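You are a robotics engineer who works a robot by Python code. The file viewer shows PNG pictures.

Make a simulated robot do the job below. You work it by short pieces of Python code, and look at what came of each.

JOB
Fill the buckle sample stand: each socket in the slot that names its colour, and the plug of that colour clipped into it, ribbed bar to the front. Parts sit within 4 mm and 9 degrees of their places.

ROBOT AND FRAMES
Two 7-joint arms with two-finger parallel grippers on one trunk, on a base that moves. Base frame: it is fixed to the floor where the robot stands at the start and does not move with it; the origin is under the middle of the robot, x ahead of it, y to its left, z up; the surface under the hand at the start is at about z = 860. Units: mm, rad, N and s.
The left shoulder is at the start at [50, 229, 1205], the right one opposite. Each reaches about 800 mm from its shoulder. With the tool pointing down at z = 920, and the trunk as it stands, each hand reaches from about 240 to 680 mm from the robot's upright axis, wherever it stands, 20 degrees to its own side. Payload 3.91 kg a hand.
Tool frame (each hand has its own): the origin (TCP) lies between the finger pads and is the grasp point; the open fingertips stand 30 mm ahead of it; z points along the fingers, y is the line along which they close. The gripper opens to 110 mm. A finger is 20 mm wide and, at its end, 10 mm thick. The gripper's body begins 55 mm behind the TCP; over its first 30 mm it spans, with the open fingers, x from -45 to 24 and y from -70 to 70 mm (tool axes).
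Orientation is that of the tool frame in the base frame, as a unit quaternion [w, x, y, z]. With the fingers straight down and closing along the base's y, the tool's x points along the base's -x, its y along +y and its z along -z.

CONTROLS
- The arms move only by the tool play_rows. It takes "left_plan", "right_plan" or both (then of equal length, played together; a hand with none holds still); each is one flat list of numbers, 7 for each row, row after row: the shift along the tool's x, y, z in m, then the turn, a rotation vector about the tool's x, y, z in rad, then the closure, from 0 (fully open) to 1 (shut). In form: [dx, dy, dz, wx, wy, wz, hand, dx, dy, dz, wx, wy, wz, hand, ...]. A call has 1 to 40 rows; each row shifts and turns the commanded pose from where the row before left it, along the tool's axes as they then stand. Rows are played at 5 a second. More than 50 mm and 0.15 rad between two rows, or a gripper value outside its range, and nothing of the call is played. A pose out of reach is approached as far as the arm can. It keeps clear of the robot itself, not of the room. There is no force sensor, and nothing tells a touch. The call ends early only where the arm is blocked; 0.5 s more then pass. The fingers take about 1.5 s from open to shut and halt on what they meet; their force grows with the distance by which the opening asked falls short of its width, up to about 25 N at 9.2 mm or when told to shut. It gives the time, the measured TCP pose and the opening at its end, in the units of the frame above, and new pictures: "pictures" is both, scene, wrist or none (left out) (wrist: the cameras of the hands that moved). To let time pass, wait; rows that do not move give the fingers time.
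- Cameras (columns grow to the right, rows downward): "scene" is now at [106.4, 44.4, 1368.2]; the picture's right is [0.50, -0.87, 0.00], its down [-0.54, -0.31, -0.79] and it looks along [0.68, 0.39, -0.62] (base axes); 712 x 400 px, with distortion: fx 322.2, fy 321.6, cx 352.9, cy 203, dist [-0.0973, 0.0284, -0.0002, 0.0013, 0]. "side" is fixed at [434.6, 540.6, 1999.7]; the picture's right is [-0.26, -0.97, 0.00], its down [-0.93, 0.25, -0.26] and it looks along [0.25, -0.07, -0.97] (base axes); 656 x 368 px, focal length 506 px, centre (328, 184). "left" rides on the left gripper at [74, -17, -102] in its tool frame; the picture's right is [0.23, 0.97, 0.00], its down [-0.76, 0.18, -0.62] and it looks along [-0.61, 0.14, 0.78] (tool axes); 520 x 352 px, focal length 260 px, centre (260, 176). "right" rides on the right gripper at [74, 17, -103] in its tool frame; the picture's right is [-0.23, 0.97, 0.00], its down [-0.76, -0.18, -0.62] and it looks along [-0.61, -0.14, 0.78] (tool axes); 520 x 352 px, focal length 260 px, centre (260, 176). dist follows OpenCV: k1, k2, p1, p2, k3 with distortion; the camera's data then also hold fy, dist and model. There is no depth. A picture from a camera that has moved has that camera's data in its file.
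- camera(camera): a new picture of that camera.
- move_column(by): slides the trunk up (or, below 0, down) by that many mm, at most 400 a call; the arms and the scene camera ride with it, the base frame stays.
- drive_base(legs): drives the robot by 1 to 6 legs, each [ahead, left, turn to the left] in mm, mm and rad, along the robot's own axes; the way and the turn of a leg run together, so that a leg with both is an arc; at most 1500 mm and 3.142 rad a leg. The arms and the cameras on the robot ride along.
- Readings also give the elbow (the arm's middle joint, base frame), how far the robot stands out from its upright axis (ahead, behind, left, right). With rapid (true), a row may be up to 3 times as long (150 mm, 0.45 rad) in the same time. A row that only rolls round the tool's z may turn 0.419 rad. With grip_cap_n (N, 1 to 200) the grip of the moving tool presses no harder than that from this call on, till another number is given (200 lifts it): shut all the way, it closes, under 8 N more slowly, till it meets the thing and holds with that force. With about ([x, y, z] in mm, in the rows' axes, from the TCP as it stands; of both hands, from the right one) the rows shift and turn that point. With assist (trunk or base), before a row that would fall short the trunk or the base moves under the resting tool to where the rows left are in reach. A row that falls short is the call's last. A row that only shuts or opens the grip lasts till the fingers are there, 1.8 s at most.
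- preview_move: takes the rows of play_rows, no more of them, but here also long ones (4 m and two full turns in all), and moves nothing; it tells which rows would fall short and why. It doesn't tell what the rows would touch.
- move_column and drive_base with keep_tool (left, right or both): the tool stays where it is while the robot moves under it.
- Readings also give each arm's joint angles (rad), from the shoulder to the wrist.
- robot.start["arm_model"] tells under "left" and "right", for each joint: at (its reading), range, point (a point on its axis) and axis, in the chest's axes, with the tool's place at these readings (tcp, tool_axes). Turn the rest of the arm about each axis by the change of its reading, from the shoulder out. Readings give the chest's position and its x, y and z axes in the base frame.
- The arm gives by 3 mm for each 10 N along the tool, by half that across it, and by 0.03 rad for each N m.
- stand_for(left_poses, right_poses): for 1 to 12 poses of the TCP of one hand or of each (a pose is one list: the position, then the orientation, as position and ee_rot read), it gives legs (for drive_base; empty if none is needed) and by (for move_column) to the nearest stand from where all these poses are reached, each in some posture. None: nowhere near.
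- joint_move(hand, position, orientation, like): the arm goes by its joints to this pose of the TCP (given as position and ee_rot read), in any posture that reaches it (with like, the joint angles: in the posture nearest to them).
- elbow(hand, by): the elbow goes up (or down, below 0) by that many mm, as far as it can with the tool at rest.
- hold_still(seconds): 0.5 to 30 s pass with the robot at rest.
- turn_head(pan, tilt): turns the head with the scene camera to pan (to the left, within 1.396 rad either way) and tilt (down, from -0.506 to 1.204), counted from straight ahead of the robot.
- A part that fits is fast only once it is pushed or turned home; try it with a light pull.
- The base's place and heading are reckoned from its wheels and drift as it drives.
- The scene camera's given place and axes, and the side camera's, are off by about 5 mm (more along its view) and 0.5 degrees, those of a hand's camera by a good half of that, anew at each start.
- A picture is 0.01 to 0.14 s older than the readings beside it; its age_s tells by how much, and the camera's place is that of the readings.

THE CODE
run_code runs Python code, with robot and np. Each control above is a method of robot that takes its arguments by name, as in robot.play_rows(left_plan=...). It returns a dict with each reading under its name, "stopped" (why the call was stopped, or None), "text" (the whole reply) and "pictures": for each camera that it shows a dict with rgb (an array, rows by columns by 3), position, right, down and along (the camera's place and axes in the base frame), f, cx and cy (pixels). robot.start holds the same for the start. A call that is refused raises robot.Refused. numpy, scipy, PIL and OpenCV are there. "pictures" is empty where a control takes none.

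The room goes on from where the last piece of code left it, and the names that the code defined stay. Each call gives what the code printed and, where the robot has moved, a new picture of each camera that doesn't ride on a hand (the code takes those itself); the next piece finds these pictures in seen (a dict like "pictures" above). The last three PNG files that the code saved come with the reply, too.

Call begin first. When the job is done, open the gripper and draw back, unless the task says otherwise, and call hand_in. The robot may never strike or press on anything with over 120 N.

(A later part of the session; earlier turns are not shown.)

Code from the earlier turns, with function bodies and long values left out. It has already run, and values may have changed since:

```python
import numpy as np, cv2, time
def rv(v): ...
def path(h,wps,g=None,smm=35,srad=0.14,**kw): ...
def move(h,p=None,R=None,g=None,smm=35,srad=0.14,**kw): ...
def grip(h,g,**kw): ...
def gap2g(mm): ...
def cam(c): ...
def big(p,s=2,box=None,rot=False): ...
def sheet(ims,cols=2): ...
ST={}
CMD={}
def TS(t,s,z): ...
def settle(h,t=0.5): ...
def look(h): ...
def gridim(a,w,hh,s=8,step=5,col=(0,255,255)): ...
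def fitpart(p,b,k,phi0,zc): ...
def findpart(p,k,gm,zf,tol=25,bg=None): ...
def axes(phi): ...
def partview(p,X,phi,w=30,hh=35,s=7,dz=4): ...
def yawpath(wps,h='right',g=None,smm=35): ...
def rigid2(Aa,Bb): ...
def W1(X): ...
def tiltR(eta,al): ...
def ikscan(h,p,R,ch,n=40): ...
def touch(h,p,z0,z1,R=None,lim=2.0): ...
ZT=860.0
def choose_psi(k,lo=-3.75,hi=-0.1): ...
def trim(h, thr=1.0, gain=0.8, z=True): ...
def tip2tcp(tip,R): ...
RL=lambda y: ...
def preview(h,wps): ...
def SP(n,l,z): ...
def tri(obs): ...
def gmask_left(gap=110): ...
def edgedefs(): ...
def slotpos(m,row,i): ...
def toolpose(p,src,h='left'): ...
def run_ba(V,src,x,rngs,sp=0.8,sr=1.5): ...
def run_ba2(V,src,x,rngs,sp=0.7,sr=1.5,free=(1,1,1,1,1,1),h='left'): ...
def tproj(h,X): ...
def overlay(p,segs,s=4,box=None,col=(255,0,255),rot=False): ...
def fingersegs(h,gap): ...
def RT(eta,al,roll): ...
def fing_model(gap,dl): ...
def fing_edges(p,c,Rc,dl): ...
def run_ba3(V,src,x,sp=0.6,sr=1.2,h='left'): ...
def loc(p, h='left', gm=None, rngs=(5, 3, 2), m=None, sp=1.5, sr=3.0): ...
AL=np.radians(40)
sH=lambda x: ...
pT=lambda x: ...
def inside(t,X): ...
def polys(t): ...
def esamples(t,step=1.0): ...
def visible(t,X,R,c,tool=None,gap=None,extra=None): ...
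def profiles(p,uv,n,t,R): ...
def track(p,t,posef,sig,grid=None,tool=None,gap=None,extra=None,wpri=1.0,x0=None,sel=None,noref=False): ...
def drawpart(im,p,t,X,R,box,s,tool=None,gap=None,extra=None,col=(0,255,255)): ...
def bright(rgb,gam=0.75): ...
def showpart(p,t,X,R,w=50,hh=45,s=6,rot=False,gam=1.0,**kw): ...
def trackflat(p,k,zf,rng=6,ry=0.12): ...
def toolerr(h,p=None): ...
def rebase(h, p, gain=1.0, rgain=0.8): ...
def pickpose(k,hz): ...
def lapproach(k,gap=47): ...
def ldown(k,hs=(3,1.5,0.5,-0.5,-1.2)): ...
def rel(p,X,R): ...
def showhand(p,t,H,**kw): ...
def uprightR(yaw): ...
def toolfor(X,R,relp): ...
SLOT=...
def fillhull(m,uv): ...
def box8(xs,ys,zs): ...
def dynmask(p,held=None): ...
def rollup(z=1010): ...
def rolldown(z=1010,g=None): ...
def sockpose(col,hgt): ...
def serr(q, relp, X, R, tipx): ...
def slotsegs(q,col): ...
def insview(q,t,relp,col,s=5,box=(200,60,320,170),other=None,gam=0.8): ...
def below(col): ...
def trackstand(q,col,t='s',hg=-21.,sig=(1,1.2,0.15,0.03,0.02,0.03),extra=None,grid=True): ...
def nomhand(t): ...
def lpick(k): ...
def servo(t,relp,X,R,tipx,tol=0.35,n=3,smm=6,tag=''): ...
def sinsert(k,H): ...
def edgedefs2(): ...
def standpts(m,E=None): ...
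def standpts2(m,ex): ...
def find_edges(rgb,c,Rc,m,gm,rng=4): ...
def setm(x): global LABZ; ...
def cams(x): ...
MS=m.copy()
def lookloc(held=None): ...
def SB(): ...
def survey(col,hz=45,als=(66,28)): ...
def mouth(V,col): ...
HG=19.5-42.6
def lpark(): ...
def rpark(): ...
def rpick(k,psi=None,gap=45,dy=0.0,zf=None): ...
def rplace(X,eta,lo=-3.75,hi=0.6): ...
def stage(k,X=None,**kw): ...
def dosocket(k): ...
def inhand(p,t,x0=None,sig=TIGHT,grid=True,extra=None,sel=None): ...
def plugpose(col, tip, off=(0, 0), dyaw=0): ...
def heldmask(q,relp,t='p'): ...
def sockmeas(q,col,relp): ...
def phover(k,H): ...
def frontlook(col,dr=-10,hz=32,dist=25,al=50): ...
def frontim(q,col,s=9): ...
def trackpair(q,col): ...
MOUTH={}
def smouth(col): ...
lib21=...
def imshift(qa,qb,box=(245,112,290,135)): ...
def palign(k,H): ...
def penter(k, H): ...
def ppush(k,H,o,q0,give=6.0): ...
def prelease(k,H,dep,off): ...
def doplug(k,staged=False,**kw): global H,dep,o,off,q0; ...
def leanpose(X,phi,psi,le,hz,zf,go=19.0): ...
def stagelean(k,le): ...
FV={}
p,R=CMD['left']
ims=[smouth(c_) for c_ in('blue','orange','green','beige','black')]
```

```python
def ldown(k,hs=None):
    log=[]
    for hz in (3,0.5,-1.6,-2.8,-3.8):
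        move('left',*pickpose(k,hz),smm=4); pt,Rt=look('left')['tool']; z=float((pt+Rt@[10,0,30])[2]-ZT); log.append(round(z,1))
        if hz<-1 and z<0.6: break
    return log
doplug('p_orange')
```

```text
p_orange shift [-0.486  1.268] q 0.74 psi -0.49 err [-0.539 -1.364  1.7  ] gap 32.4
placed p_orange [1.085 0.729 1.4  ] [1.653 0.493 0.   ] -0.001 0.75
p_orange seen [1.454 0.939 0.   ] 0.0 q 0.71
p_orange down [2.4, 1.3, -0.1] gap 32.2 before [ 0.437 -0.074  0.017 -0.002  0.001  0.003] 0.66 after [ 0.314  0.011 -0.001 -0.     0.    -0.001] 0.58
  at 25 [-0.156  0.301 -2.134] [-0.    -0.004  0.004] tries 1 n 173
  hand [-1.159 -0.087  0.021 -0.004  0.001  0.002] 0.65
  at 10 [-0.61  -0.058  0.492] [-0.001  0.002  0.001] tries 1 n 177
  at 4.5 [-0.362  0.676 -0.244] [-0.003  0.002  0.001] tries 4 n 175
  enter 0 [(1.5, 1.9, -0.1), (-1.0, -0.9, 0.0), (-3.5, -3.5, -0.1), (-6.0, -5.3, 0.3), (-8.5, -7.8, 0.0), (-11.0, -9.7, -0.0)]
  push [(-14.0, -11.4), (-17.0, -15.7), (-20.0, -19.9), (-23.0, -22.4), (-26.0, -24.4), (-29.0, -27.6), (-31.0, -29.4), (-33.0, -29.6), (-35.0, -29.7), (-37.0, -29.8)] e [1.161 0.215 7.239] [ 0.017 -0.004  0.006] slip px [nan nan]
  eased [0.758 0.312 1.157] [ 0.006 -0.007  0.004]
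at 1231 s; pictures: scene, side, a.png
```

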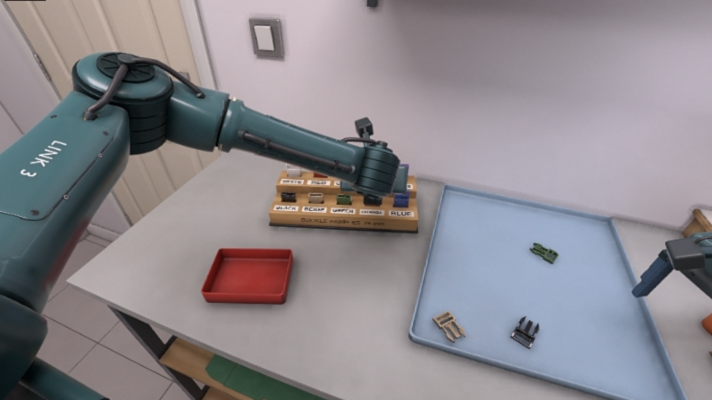

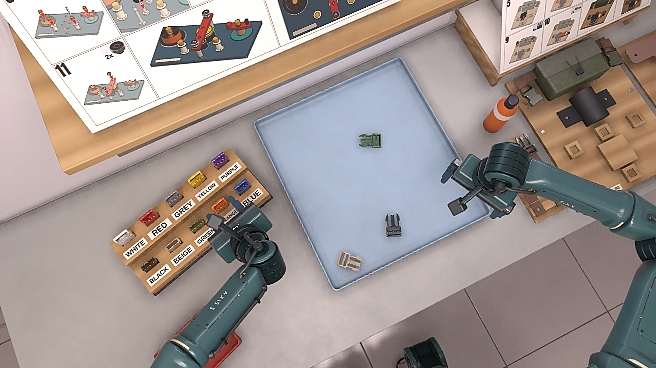

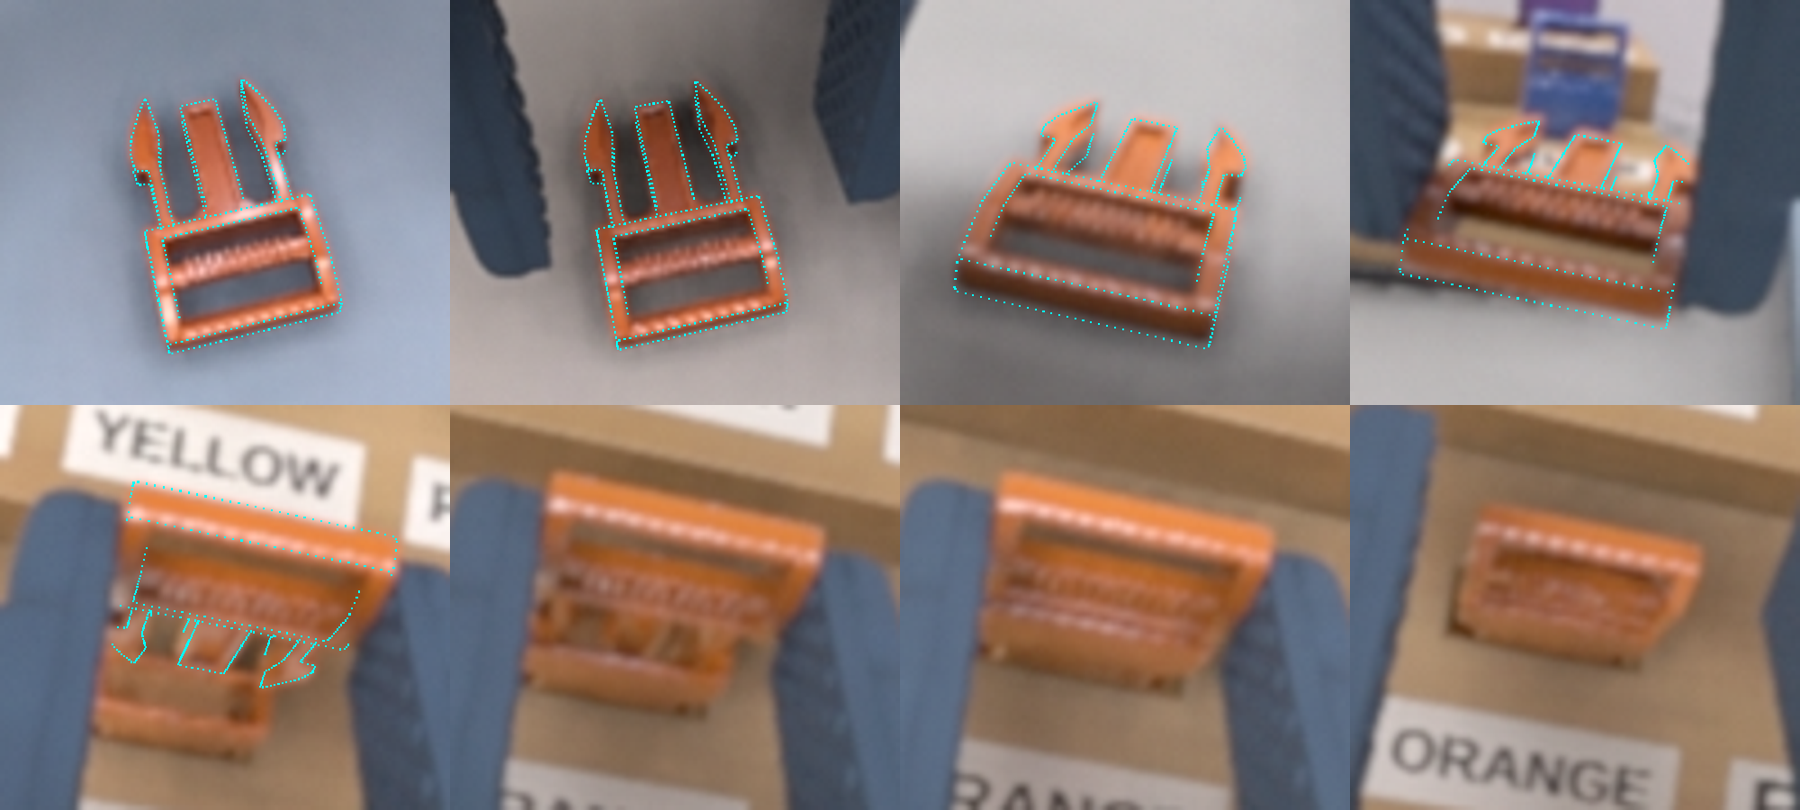

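```python
lpark(); ims=stagelean('p_green',0.65); sheet(ims).save('b.png')
doplug('p_green',staged=True)
```

```text
p_green [-1.62   2.067  1.8  ] 0.02036002055535624 0.571416923586549
(array([ 1.55 , -0.382,  1.066]), array([0.001, 0.001, 0.003])) [1.143, 0.436, -1.049, 0.62, -1.456, 1.136, -1.187] [95.0, 391.3, 1207.4]
gap 32.3
(array([ 1.087, -0.052,  0.366]), array([-0.004, -0.003,  0.002]))
placed [2.126 0.786 0.   ] 0.0025426953244434003 0.5524090138263724
p_green seen [0.198 0.106 0.   ] 0.002 q 0.62
p_green down [1.7, -0.1, -0.0] gap 32.3 before [ 1.578 -0.369  0.003  0.002  0.001  0.012] 0.55 after [ 0.965  0.106 -0.009  0.002  0.001  0.005] 0.53
  at 25 [ 1.255  0.058 -1.211] [-0.003  0.     0.002] tries 1 n 220
  hand [ 0.319  0.051 -0.005  0.003 -0.001 -0.006] 0.56
  at 10 [ 0.347 -0.098  0.492] [0.002 0.002 0.003] tries 1 n 223
  at 4.5 [ 0.533 -0.047  0.233] [0.001 0.003 0.003] tries 1 n 234
  enter 0 [(1.5, 1.8, 0.4), (-1.0, 1.3, 1.0), (-3.5, 0.9, 0.8)]
  at retry [-0.409 -0.037 -0.906] [-0.004 -0.001 -0.001] tries 1 n 231
  enter 0.8 [(1.5, 1.8, 0.2), (-1.0, 1.2, -0.2), (-3.5, 0.9, 0.3)]
  at retry [ 0.094 -0.25   0.02 ] [-0.003 -0.001 -0.001] tries 2 n 235
  enter -0.8 [(1.5, 1.6, 0.5), (-1.0, 1.1, 1.0), (-3.5, 0.8, 0.9)]
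  at retry [ 0.338  0.09  -0.435] [-0.004 -0.001 -0.001] tries 2 n 231
  enter 1.5 [(1.5, 1.8, 0.4), (-1.0, 1.3, 0.8), (-3.5, 0.9, 1.1)]
  at retry [ 0.537 -0.026 -0.817] [ 0.005 -0.001 -0.001] tries 1 n 231
  enter -1.5 [(1.5, 1.7, 0.0), (-1.0, 1.1, 0.3), (-3.5, -4.4, -0.5), (-6.0, -5.4, -0.6), (-8.5, -7.4, -1.1), (-11.0, -9.0, -0.5)]
  push [(-14.0, -10.3), (-17.0, -14.4), (-20.0, -17.6), (-23.0, -21.3), (-26.0, -23.9), (-29.0, -25.9), (-31.0, -29.2), (-33.0, -29.2), (-35.0, -29.3), (-37.0, -29.4)] e [0.209 0.313 7.595] [ 0.019 -0.001 -0.003] slip px [-0.449 -0.503]
  eased [-0.412  0.549  1.542] [ 0.006 -0.001 -0.003]
at 1306 s; pictures: scene, side, b.png, a.png
```

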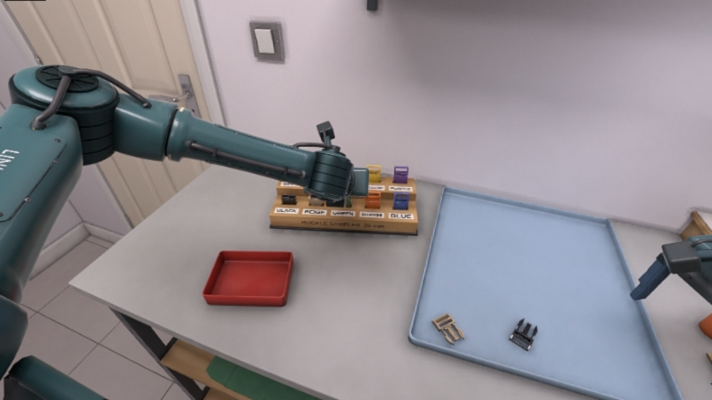

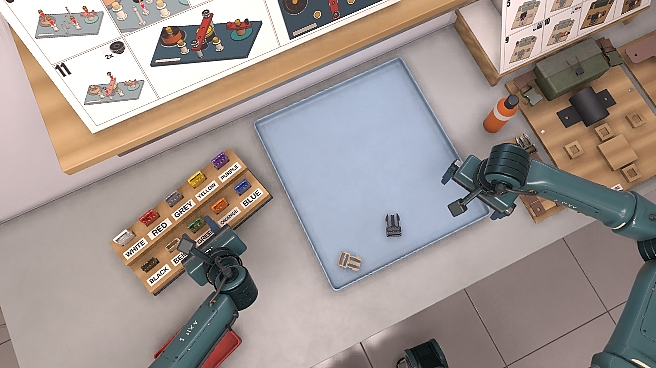

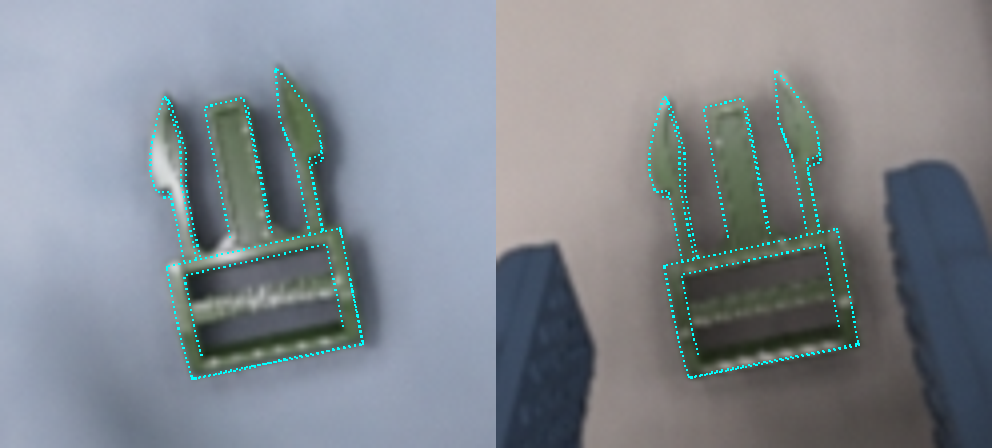

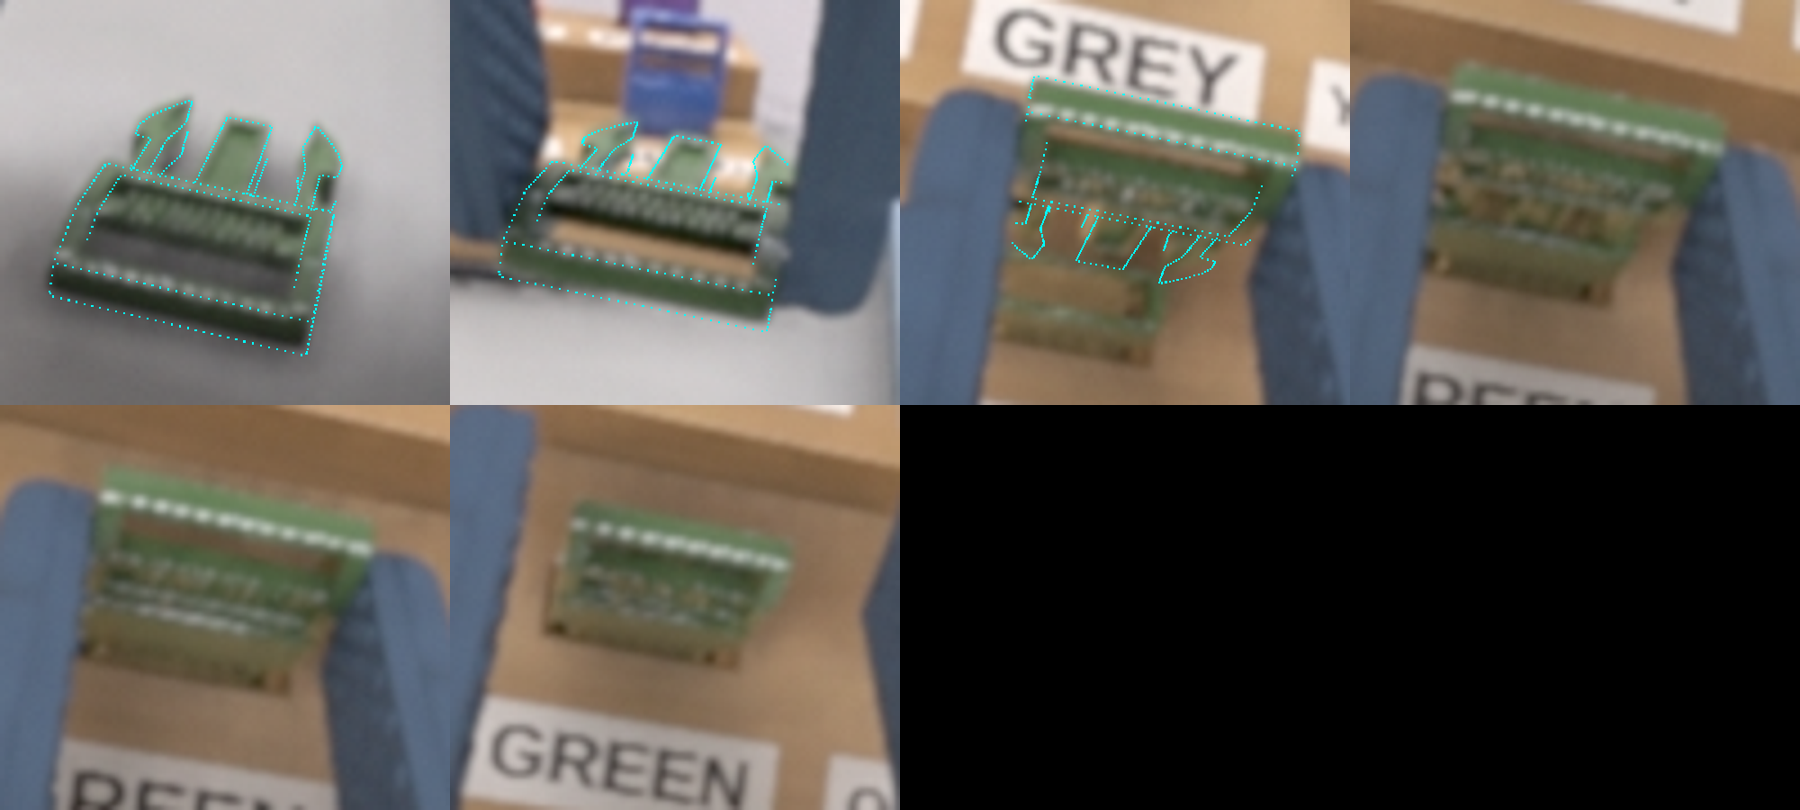

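```python
src=lib21.replace('(0,0.8,-0.8,1.5,-1.5,2.3,-2.3)','(0,-0.9,0.9,-1.7,1.7,-2.5,2.5)'); exec(src)
for c_ in('beige','black'): MOUTH[c_][1]-=0.45
doplug('p_beige')
```

```text
p_beige shift [-0.838  0.523] q 0.73 psi -2.14 err [ 0.383  1.41  -0.5  ] gap 32.3
placed p_beige [0.185 1.129 1.5  ] [-0.512  0.412  0.   ] -0.001 0.73
p_beige seen [-0.025 -0.     0.   ] 0.013 q 0.66
p_beige down [2.3, 0.4, -1.2] gap 32.3 before [-1.169 -0.262  0.015 -0.001 -0.002 -0.003] 0.59 after [-0.524  0.021 -0.004  0.001 -0.001  0.008] 0.53
  at 25 [1.892 0.116 0.457] [0.004 0.004 0.003] tries 1 n 214
  hand [-0.803  0.168 -0.009  0.    -0.001 -0.015] 0.61
  at 10 [-0.85   0.796  0.725] [-0.003  0.004  0.003] tries 1 n 218
  at 4.5 [ 0.331 -0.084 -0.042] [-0.002 -0.005  0.003] tries 1 n 229
  enter 0 [(1.5, 3.3, 0.7), (-1.0, 2.7, 0.4)]
  at retry [0.818 0.378 0.624] [ 0.001 -0.003  0.001] tries 3 n 230
  enter -0.9 [(1.5, 3.0, 0.2), (-1.0, -1.4, -0.0), (-3.5, -3.2, -0.0), (-6.0, -5.6, -0.2), (-8.5, -6.8, 0.1), (-11.0, -8.8, 0.1)]
  push [(-14.0, -12.9), (-17.0, -15.7), (-20.0, -17.9), (-23.0, -22.4), (-26.0, -24.7), (-29.0, -27.5), (-31.0, -27.6), (-33.0, -27.7), (-35.0, -27.9)] e [0.343 0.235 7.128] [ 0.019  0.002 -0.006] slip px [0.807 0.318]
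  eased [-0.137  0.288  3.033] [ 0.008  0.001 -0.007]
at 1365 s; pictures: scene, side, a.png
```

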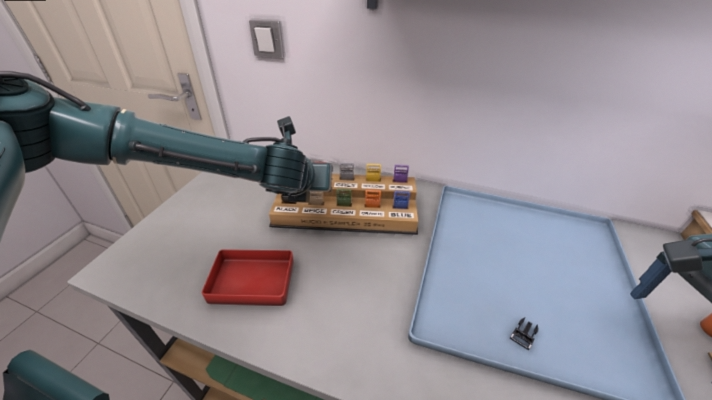

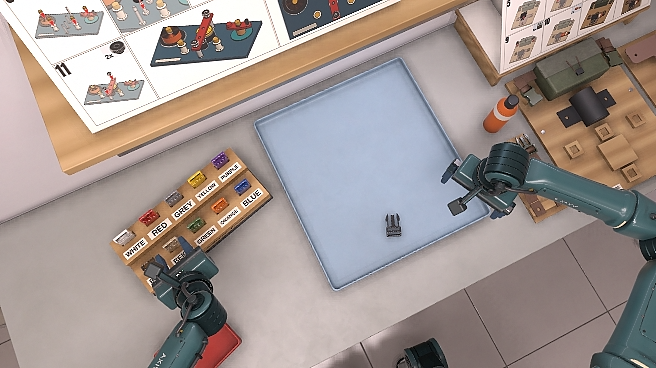

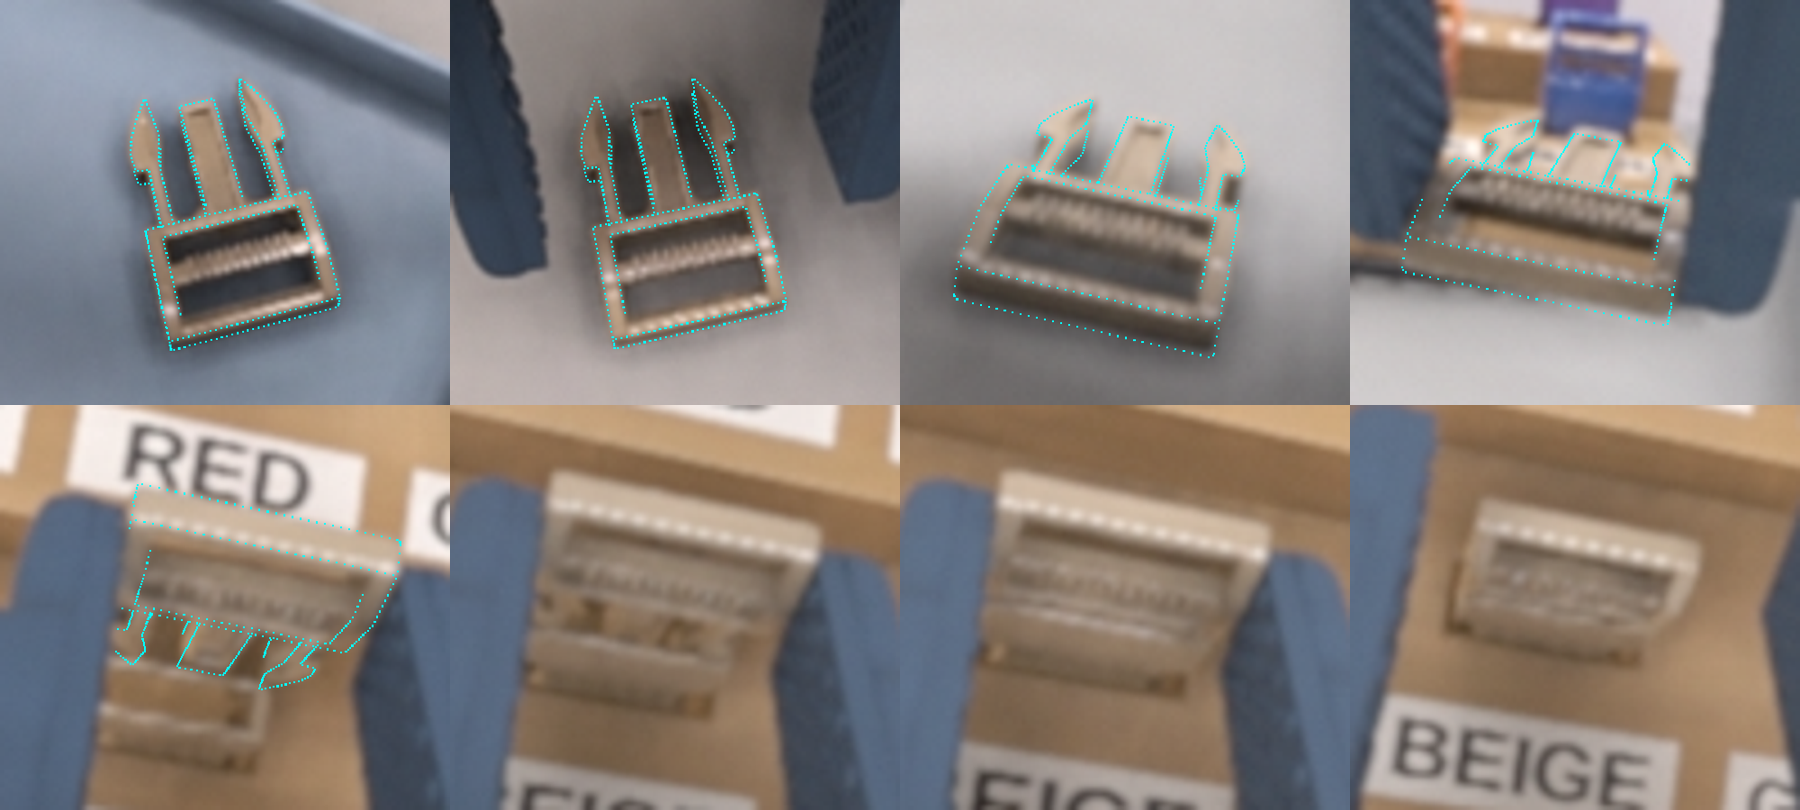

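```python
doplug('p_black')
```

```text
p_black shift [1.187 0.006] q 0.52 psi -3.32 err [1.047 0.814 0.7  ] gap 32.5
placed p_black [ 0.285 -0.971  1.1  ] [-1.154  0.602  0.   ] -0.0 0.54
p_black seen [-2.58  -1.492  0.   ] -0.004 q 0.63
p_black down [1.6, -0.1, -0.3] gap 32.2 before [ 0.516 -0.354  0.022  0.     0.001  0.013] 0.62 after [-0.025  0.038 -0.005  0.003  0.    -0.005] 0.55
  at 25 [ 2.83   2.722 -0.616] [-0.001  0.    -0.002] tries 1 n 176
  hand [-1.276 -0.006  0.001 -0.001 -0.001  0.   ] 0.6
  at 10 [ 0.095 -0.427  0.367] [-0.001  0.     0.002] tries 1 n 184
  at 4.5 [ 0.188 -0.686  0.625] [-0.001 -0.001 -0.   ] tries 4 n 185
  enter 0 [(1.5, 1.1, 0.9), (-1.0, -1.2, 0.8), (-3.5, -4.3, 1.1), (-6.0, -5.8, 0.1), (-8.5, -8.0, -0.1), (-11.0, -9.6, 0.5)]
  push [(-14.0, -11.0), (-17.0, -15.4), (-20.0, -18.2), (-23.0, -22.5), (-26.0, -25.3), (-29.0, -27.6), (-31.0, -29.5), (-33.0, -29.5), (-35.0, -29.4), (-37.0, -29.7)] e [-0.466  0.647  7.286] [ 0.016 -0.002  0.004] slip px [1.261 0.371]
  eased [-0.161  0.285  1.301] [ 0.006 -0.001  0.003]
at 1423 s; pictures: scene, side, a.png
```

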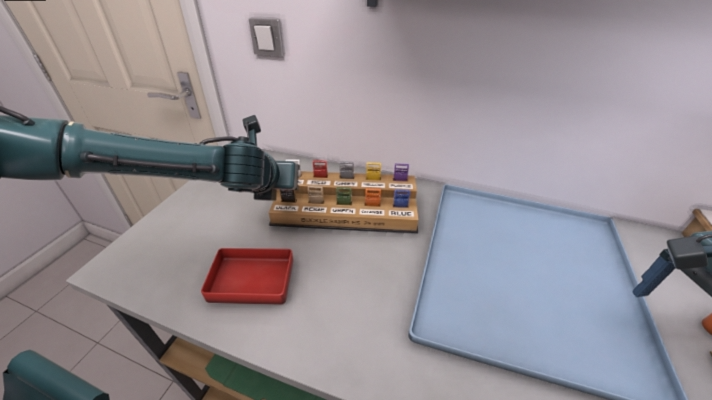

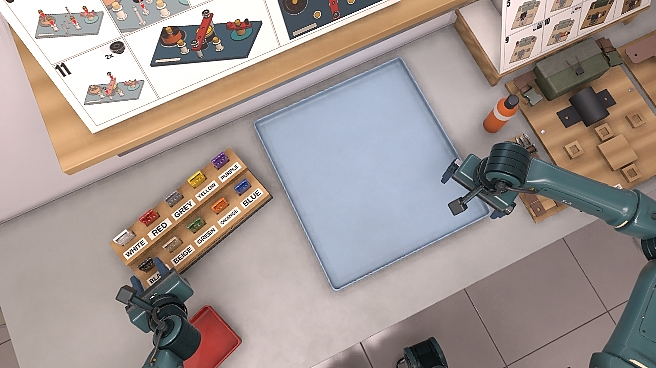

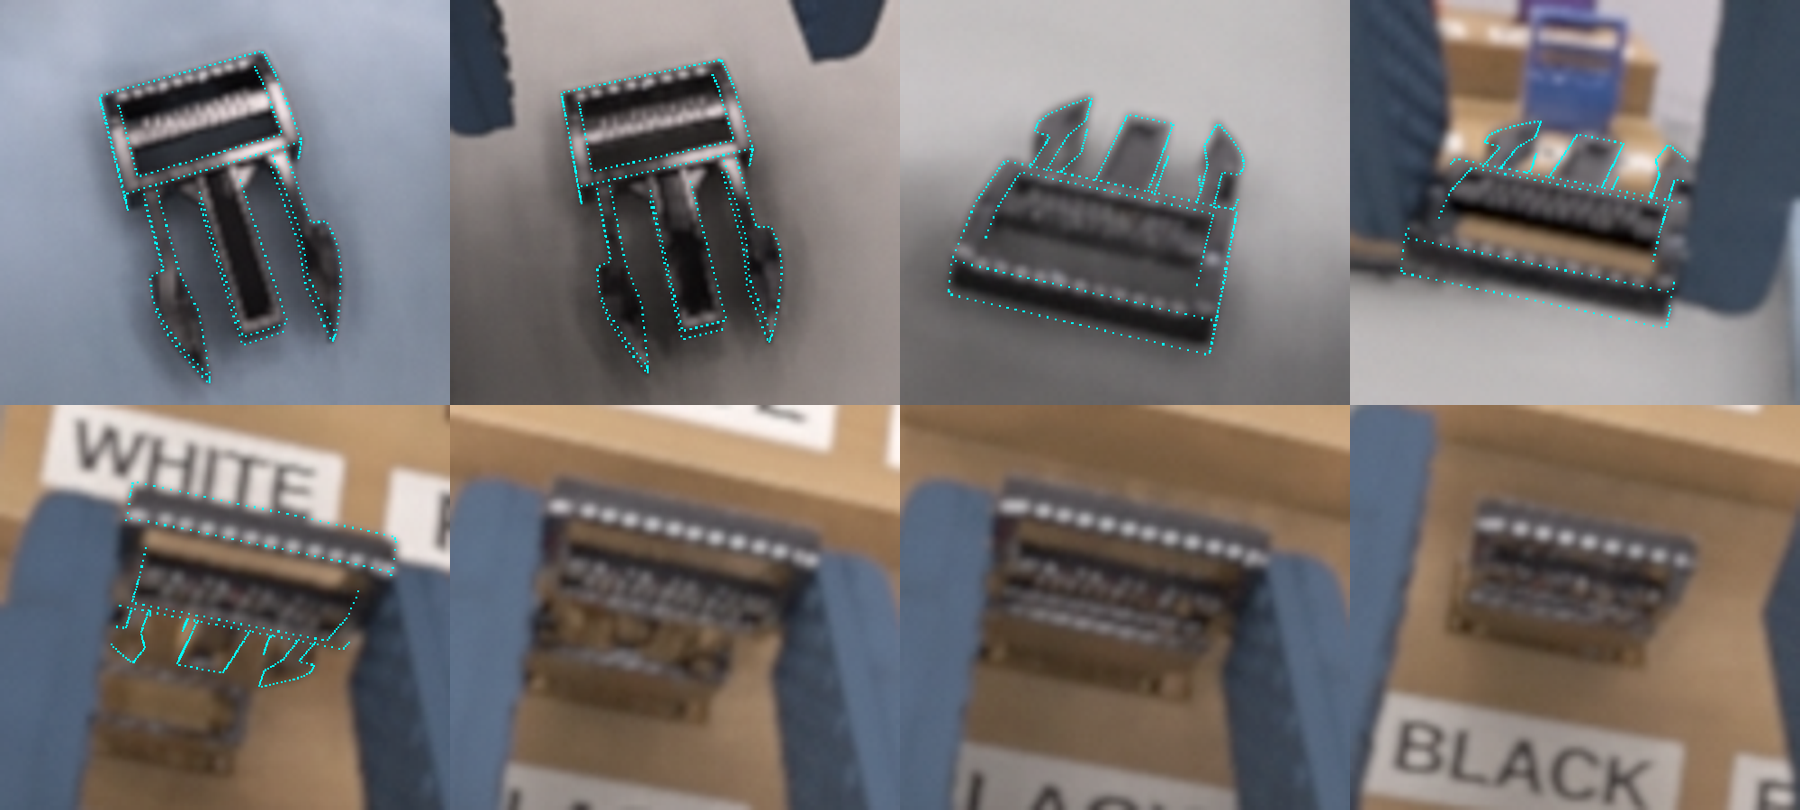

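```python
lpark(); rolldown(g=0.0)
ims=[]
for c_ in('black','beige','green','orange','blue'):
    q=frontlook(c_,dist=32); FV[c_]=q; oo=trackpair(q,c_); print(c_,'plug r,z,roll',oo[1][0][[0,2,4]],round(oo[1][1],2)); ims.append(frontim(q,c_,7))
sheet(ims,5).save('b.png')
p,R=CMD['left']; move('left',p+[0,0,60]-SB()[:,1]*25,R); rollup()
def leanfit(q,col):
    B=SB(); X0,R0=plugpose(col,-30.2); M=slotpos(MS,*SLOT[col])+[0,0,-23]
    def pf(x):
        Rr_=rv(B@x[3:]); return M+B@x[:3]+Rr_@(X0-M),Rr_@R0
    So=sockpose(col,HG); bl=below(col); ex=lambda W:bl(W)|inside('s',(W-So[0])@So[1])
    x,qq=max((track(q,'p',pf,(1.5,0.7,0.05,0.05,0.02,0.03),None,q['tool'],q['gap'],extra=ex,x0=[0,0,0,t,0,0],sel=lambda P:P[:,0]>4) for t in(-0.06,-0.04,-0.02,0,0.02,0.04,0.06)),key=lambda o:o[1])
    X,R=pf(x); top=(X+R[:,0]*25.3-X0-R0[:,0]*25.3)@B
    return top,x,qq,showpart(q,'p',X,R,37,36,5,gam=0.75,extra=ex)
ims={}
for row in(('black','beige','green','orange','blue'),('purple','yellow','grey','red','white')):
    for c_ in row:
        O=slotpos(MS,*SLOT[c_]); R=RT(MS[2],np.radians(58),np.pi); p0=CMD['left'][0]; pt=tip2tcp(O+[0,0,66]-SB()[:,1]*12,R); zt=max(p0[2],pt[2])
        path('left',[([p0[0],p0[1],zt],None),([pt[0],pt[1],zt],R),(pt,R)],g=gap2g(80)); settle('left'); q=lookloc(); rebase('left',q)
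        top,x,qq,ims[c_]=leanfit(q,c_); print(c_,'top offset r,back,up',top,'turn deg',np.degrees(x[3:]).round(1),round(qq,2))
sheet([ims[c_] for c_ in SLOT],5).save('a.png')
```

```text
black plug r,z,roll [ 0.001  1.029 -0.001] 0.77
beige plug r,z,roll [0.553 2.315 0.007] 0.66
green plug r,z,roll [-0.25   0.584  0.008] 0.68
orange plug r,z,roll [ 0.662  0.327 -0.   ] 0.69
blue plug r,z,roll [-0.174  2.352  0.001] 0.74
black top offset r,back,up [-0.641 -3.519 -0.188] turn deg [ 4.3 -0.3 -0.6] 0.65
beige top offset r,back,up [-0.146 -3.897 -0.249] turn deg [ 5.1  0.2 -0.4] 0.71
green top offset r,back,up [-0.66  -3.732 -0.21 ] turn deg [ 4.6  0.1 -0.4] 0.61
orange top offset r,back,up [ 0.009 -4.091 -0.266] turn deg [5.2 0.  0. ] 0.75
blue top offset r,back,up [-0.674 -3.617 -0.182] turn deg [ 4.3 -0.2 -0.2] 0.73
purple top offset r,back,up [-0.042  0.883 -0.015] turn deg [-1.4 -0.1 -0.5] 0.73
yellow top offset r,back,up [-0.838  0.188  0.004] turn deg [-0.6  0.2  0. ] 0.71
grey top offset r,back,up [ 0.769  0.514 -0.01 ] turn deg [-1.3  0.4  0.2] 0.68
red top offset r,back,up [ 0.519  0.311 -0.019] turn deg [-1.3  0.2  0.1] 0.73
white top offset r,back,up [-0.489 -4.158 -0.212] turn deg [ 4.6 -0.2  0.1] 0.69
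at 1465 s; pictures: scene, side, b.png, a.png
```

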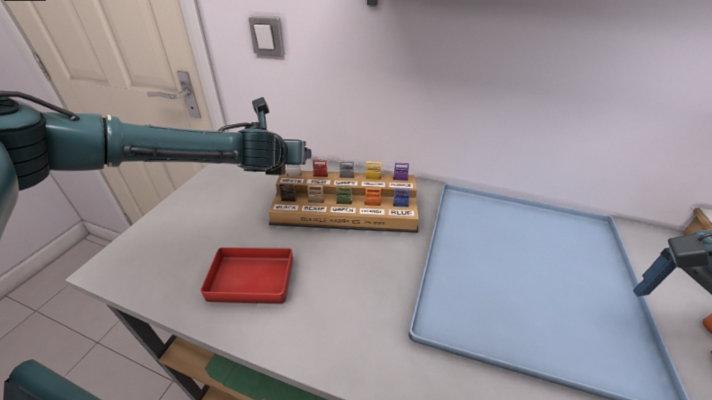

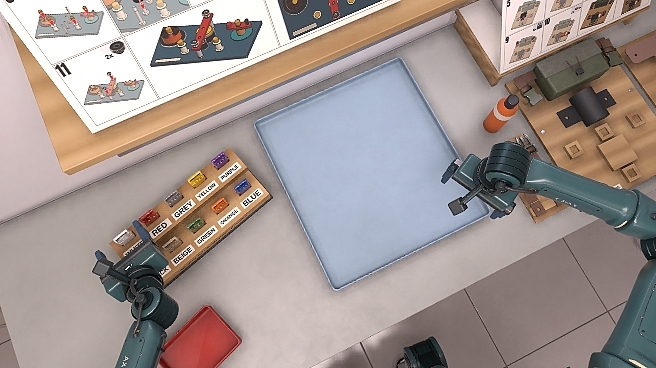

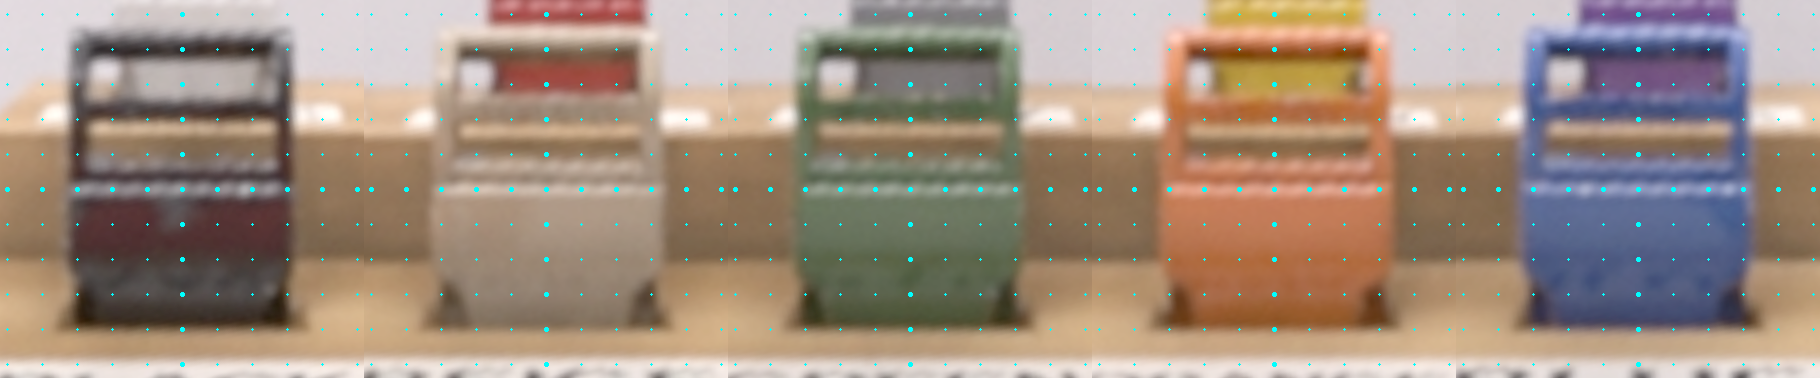

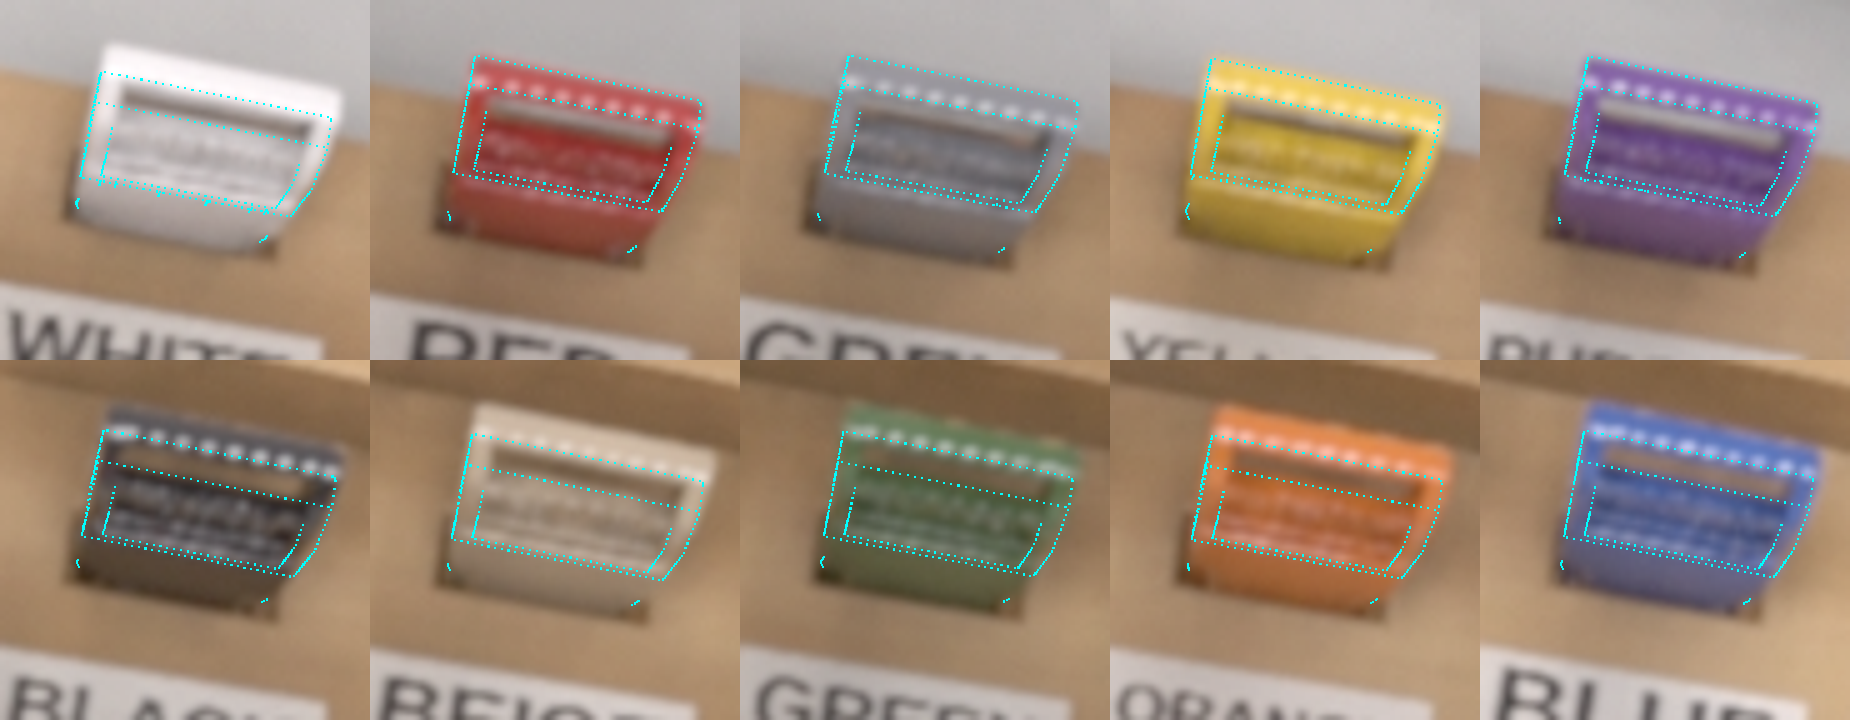

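```python
def leanfit(q,col):
    B=SB(); X0,R0=plugpose(col,-30.2); M=slotpos(MS,*SLOT[col])+[0,0,-23]
    def pf(x):
        Rr_=rv(B@x[3:]); return M+B@x[:3]+Rr_@(X0-M),Rr_@R0
    So=sockpose(col,HG); bl=below(col); ex=lambda W:bl(W)|inside('s',(W-So[0])@So[1])
    x,qq=track(q,'p',pf,(1.5,0.7,0.05,0.03,0.02,0.03),None,q['tool'],q['gap'],extra=ex,x0=[0,0,0,-0.01,0,0],sel=lambda P:P[:,0]>4)
    X,R=pf(x); top=(X+R[:,0]*25.3-X0-R0[:,0]*25.3)@B
    return top,x,qq,showpart(q,'p',X,R,37,36,5,gam=0.75,extra=ex)
ims=[]
for c_ in('white','black','beige','green','orange','blue'):
    O=slotpos(MS,*SLOT[c_]); R=RT(MS[2],np.radians(58),np.pi); p0=CMD['left'][0]; pt=tip2tcp(O+[0,0,66]-SB()[:,1]*12,R); zt=max(p0[2],pt[2])
    path('left',[([p0[0],p0[1],zt],None),([pt[0],pt[1],zt],R),(pt,R)]); settle('left'); q=lookloc(); rebase('left',q)
    top,x,qq,im=leanfit(q,c_); ims.append(im); print(c_,top,np.degrees(x[3:]).round(1),round(qq,2))
sheet(ims,3).save('a.png')
p,R=CMD['left']; path('left',[(p+[0,0,50]-SB()[:,1]*40,RT(MS[2],np.pi/2-AL,np.pi)),(TS(700,680,1080),None)],g=0.0); grip('left',0.0)
F=look('left'); 
path('left',[(TS(640,800,1090),RT(0.4,0.6,np.pi*1.2))])
yawpath([([520,150,1080],-0.9)],g=0.0); settle('left',3.0)
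E=cam('side'); print(ST['left_finger_gap'],ST['right_finger_gap'])
sheet([big(P_side,1.4),big(E,1.4),big(F,1.4),big(np.clip(np.abs(E['rgb'].astype(int)-P_side['rgb'])*2,0,255).astype(np.uint8),1.4)]).save('b.png')
```

```text
white [-0.185 -0.134  0.005] [-0.7  0.  -0. ] 0.69
black [-0.204  0.637 -0.006] [-1.2 -0.1 -0. ] 0.6
beige [0.157 0.445 0.007] [-0.7 -0.  -0.2] 0.7
green [-0.177  0.572 -0.006] [-1.  -0.1 -0.4] 0.64
orange [0.362 0.251 0.004] [-0.7  0.  -0. ] 0.69
blue [-0.316  0.751 -0.007] [-1.2  0.  -0.4] 0.72
110.1 109.8
at 1483 s; pictures: scene, side, a.png, b.png
```

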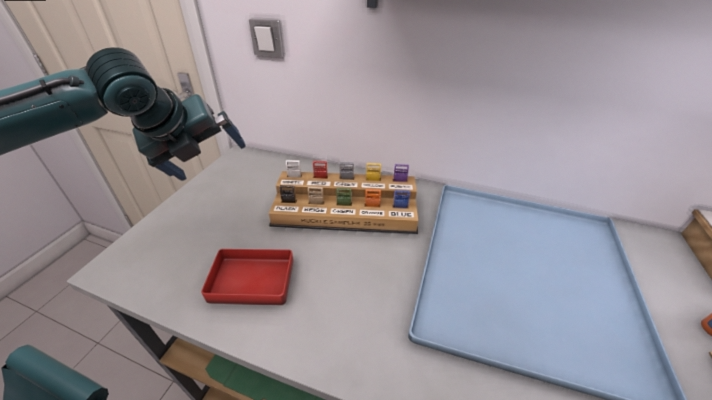

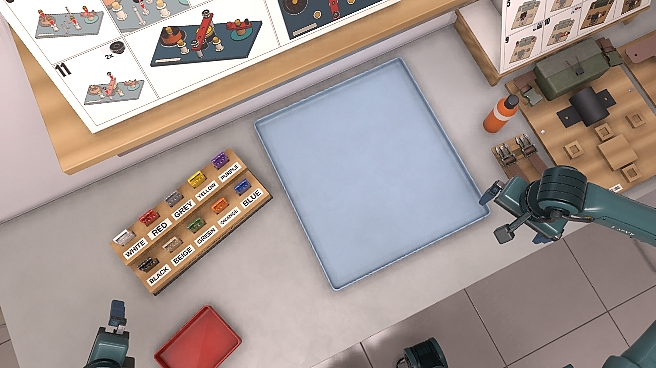

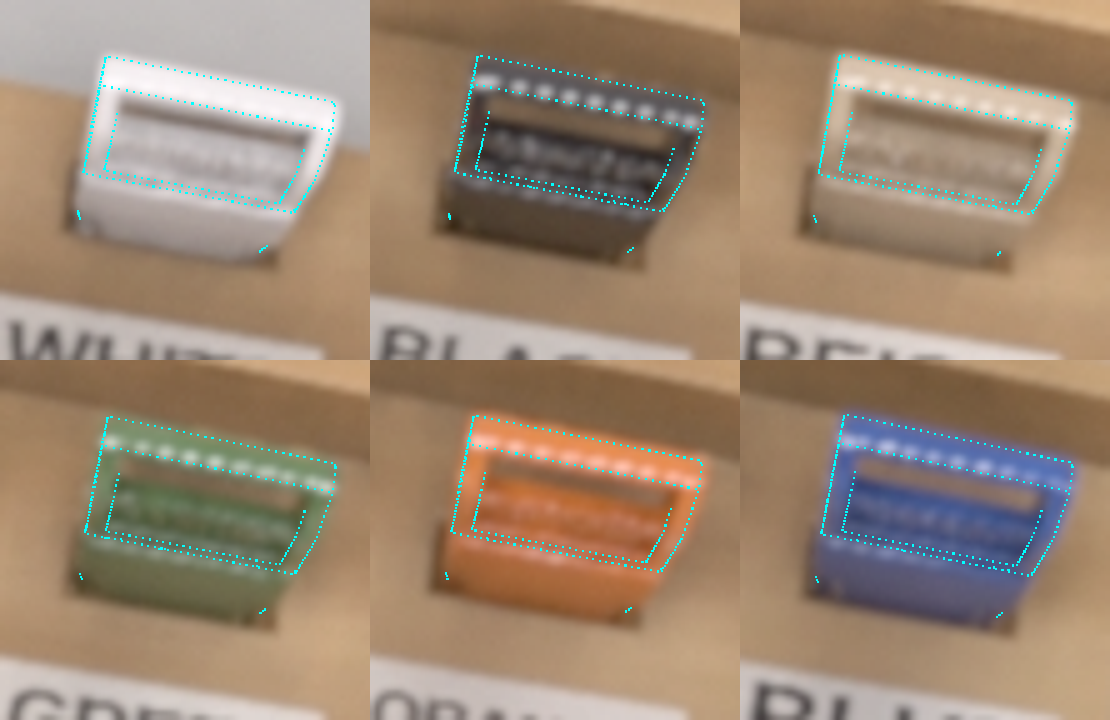

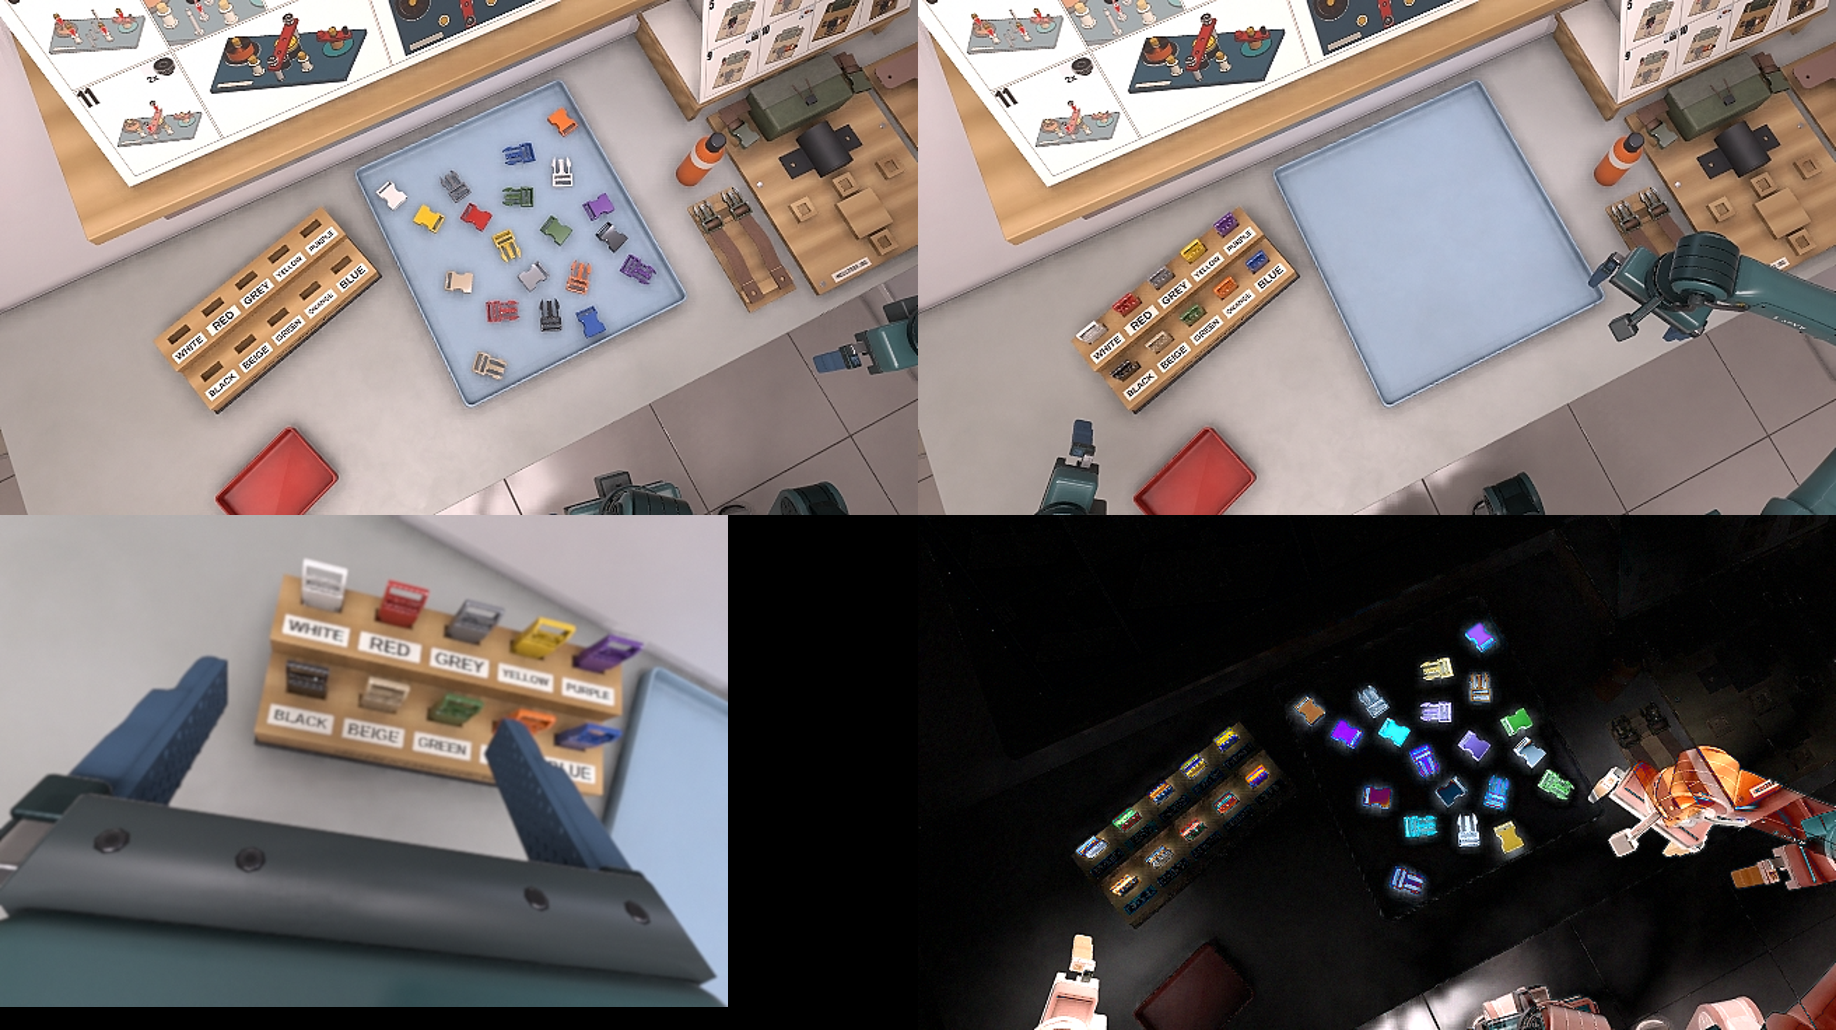

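Request:
hand_in()

```text
Handed in.
```

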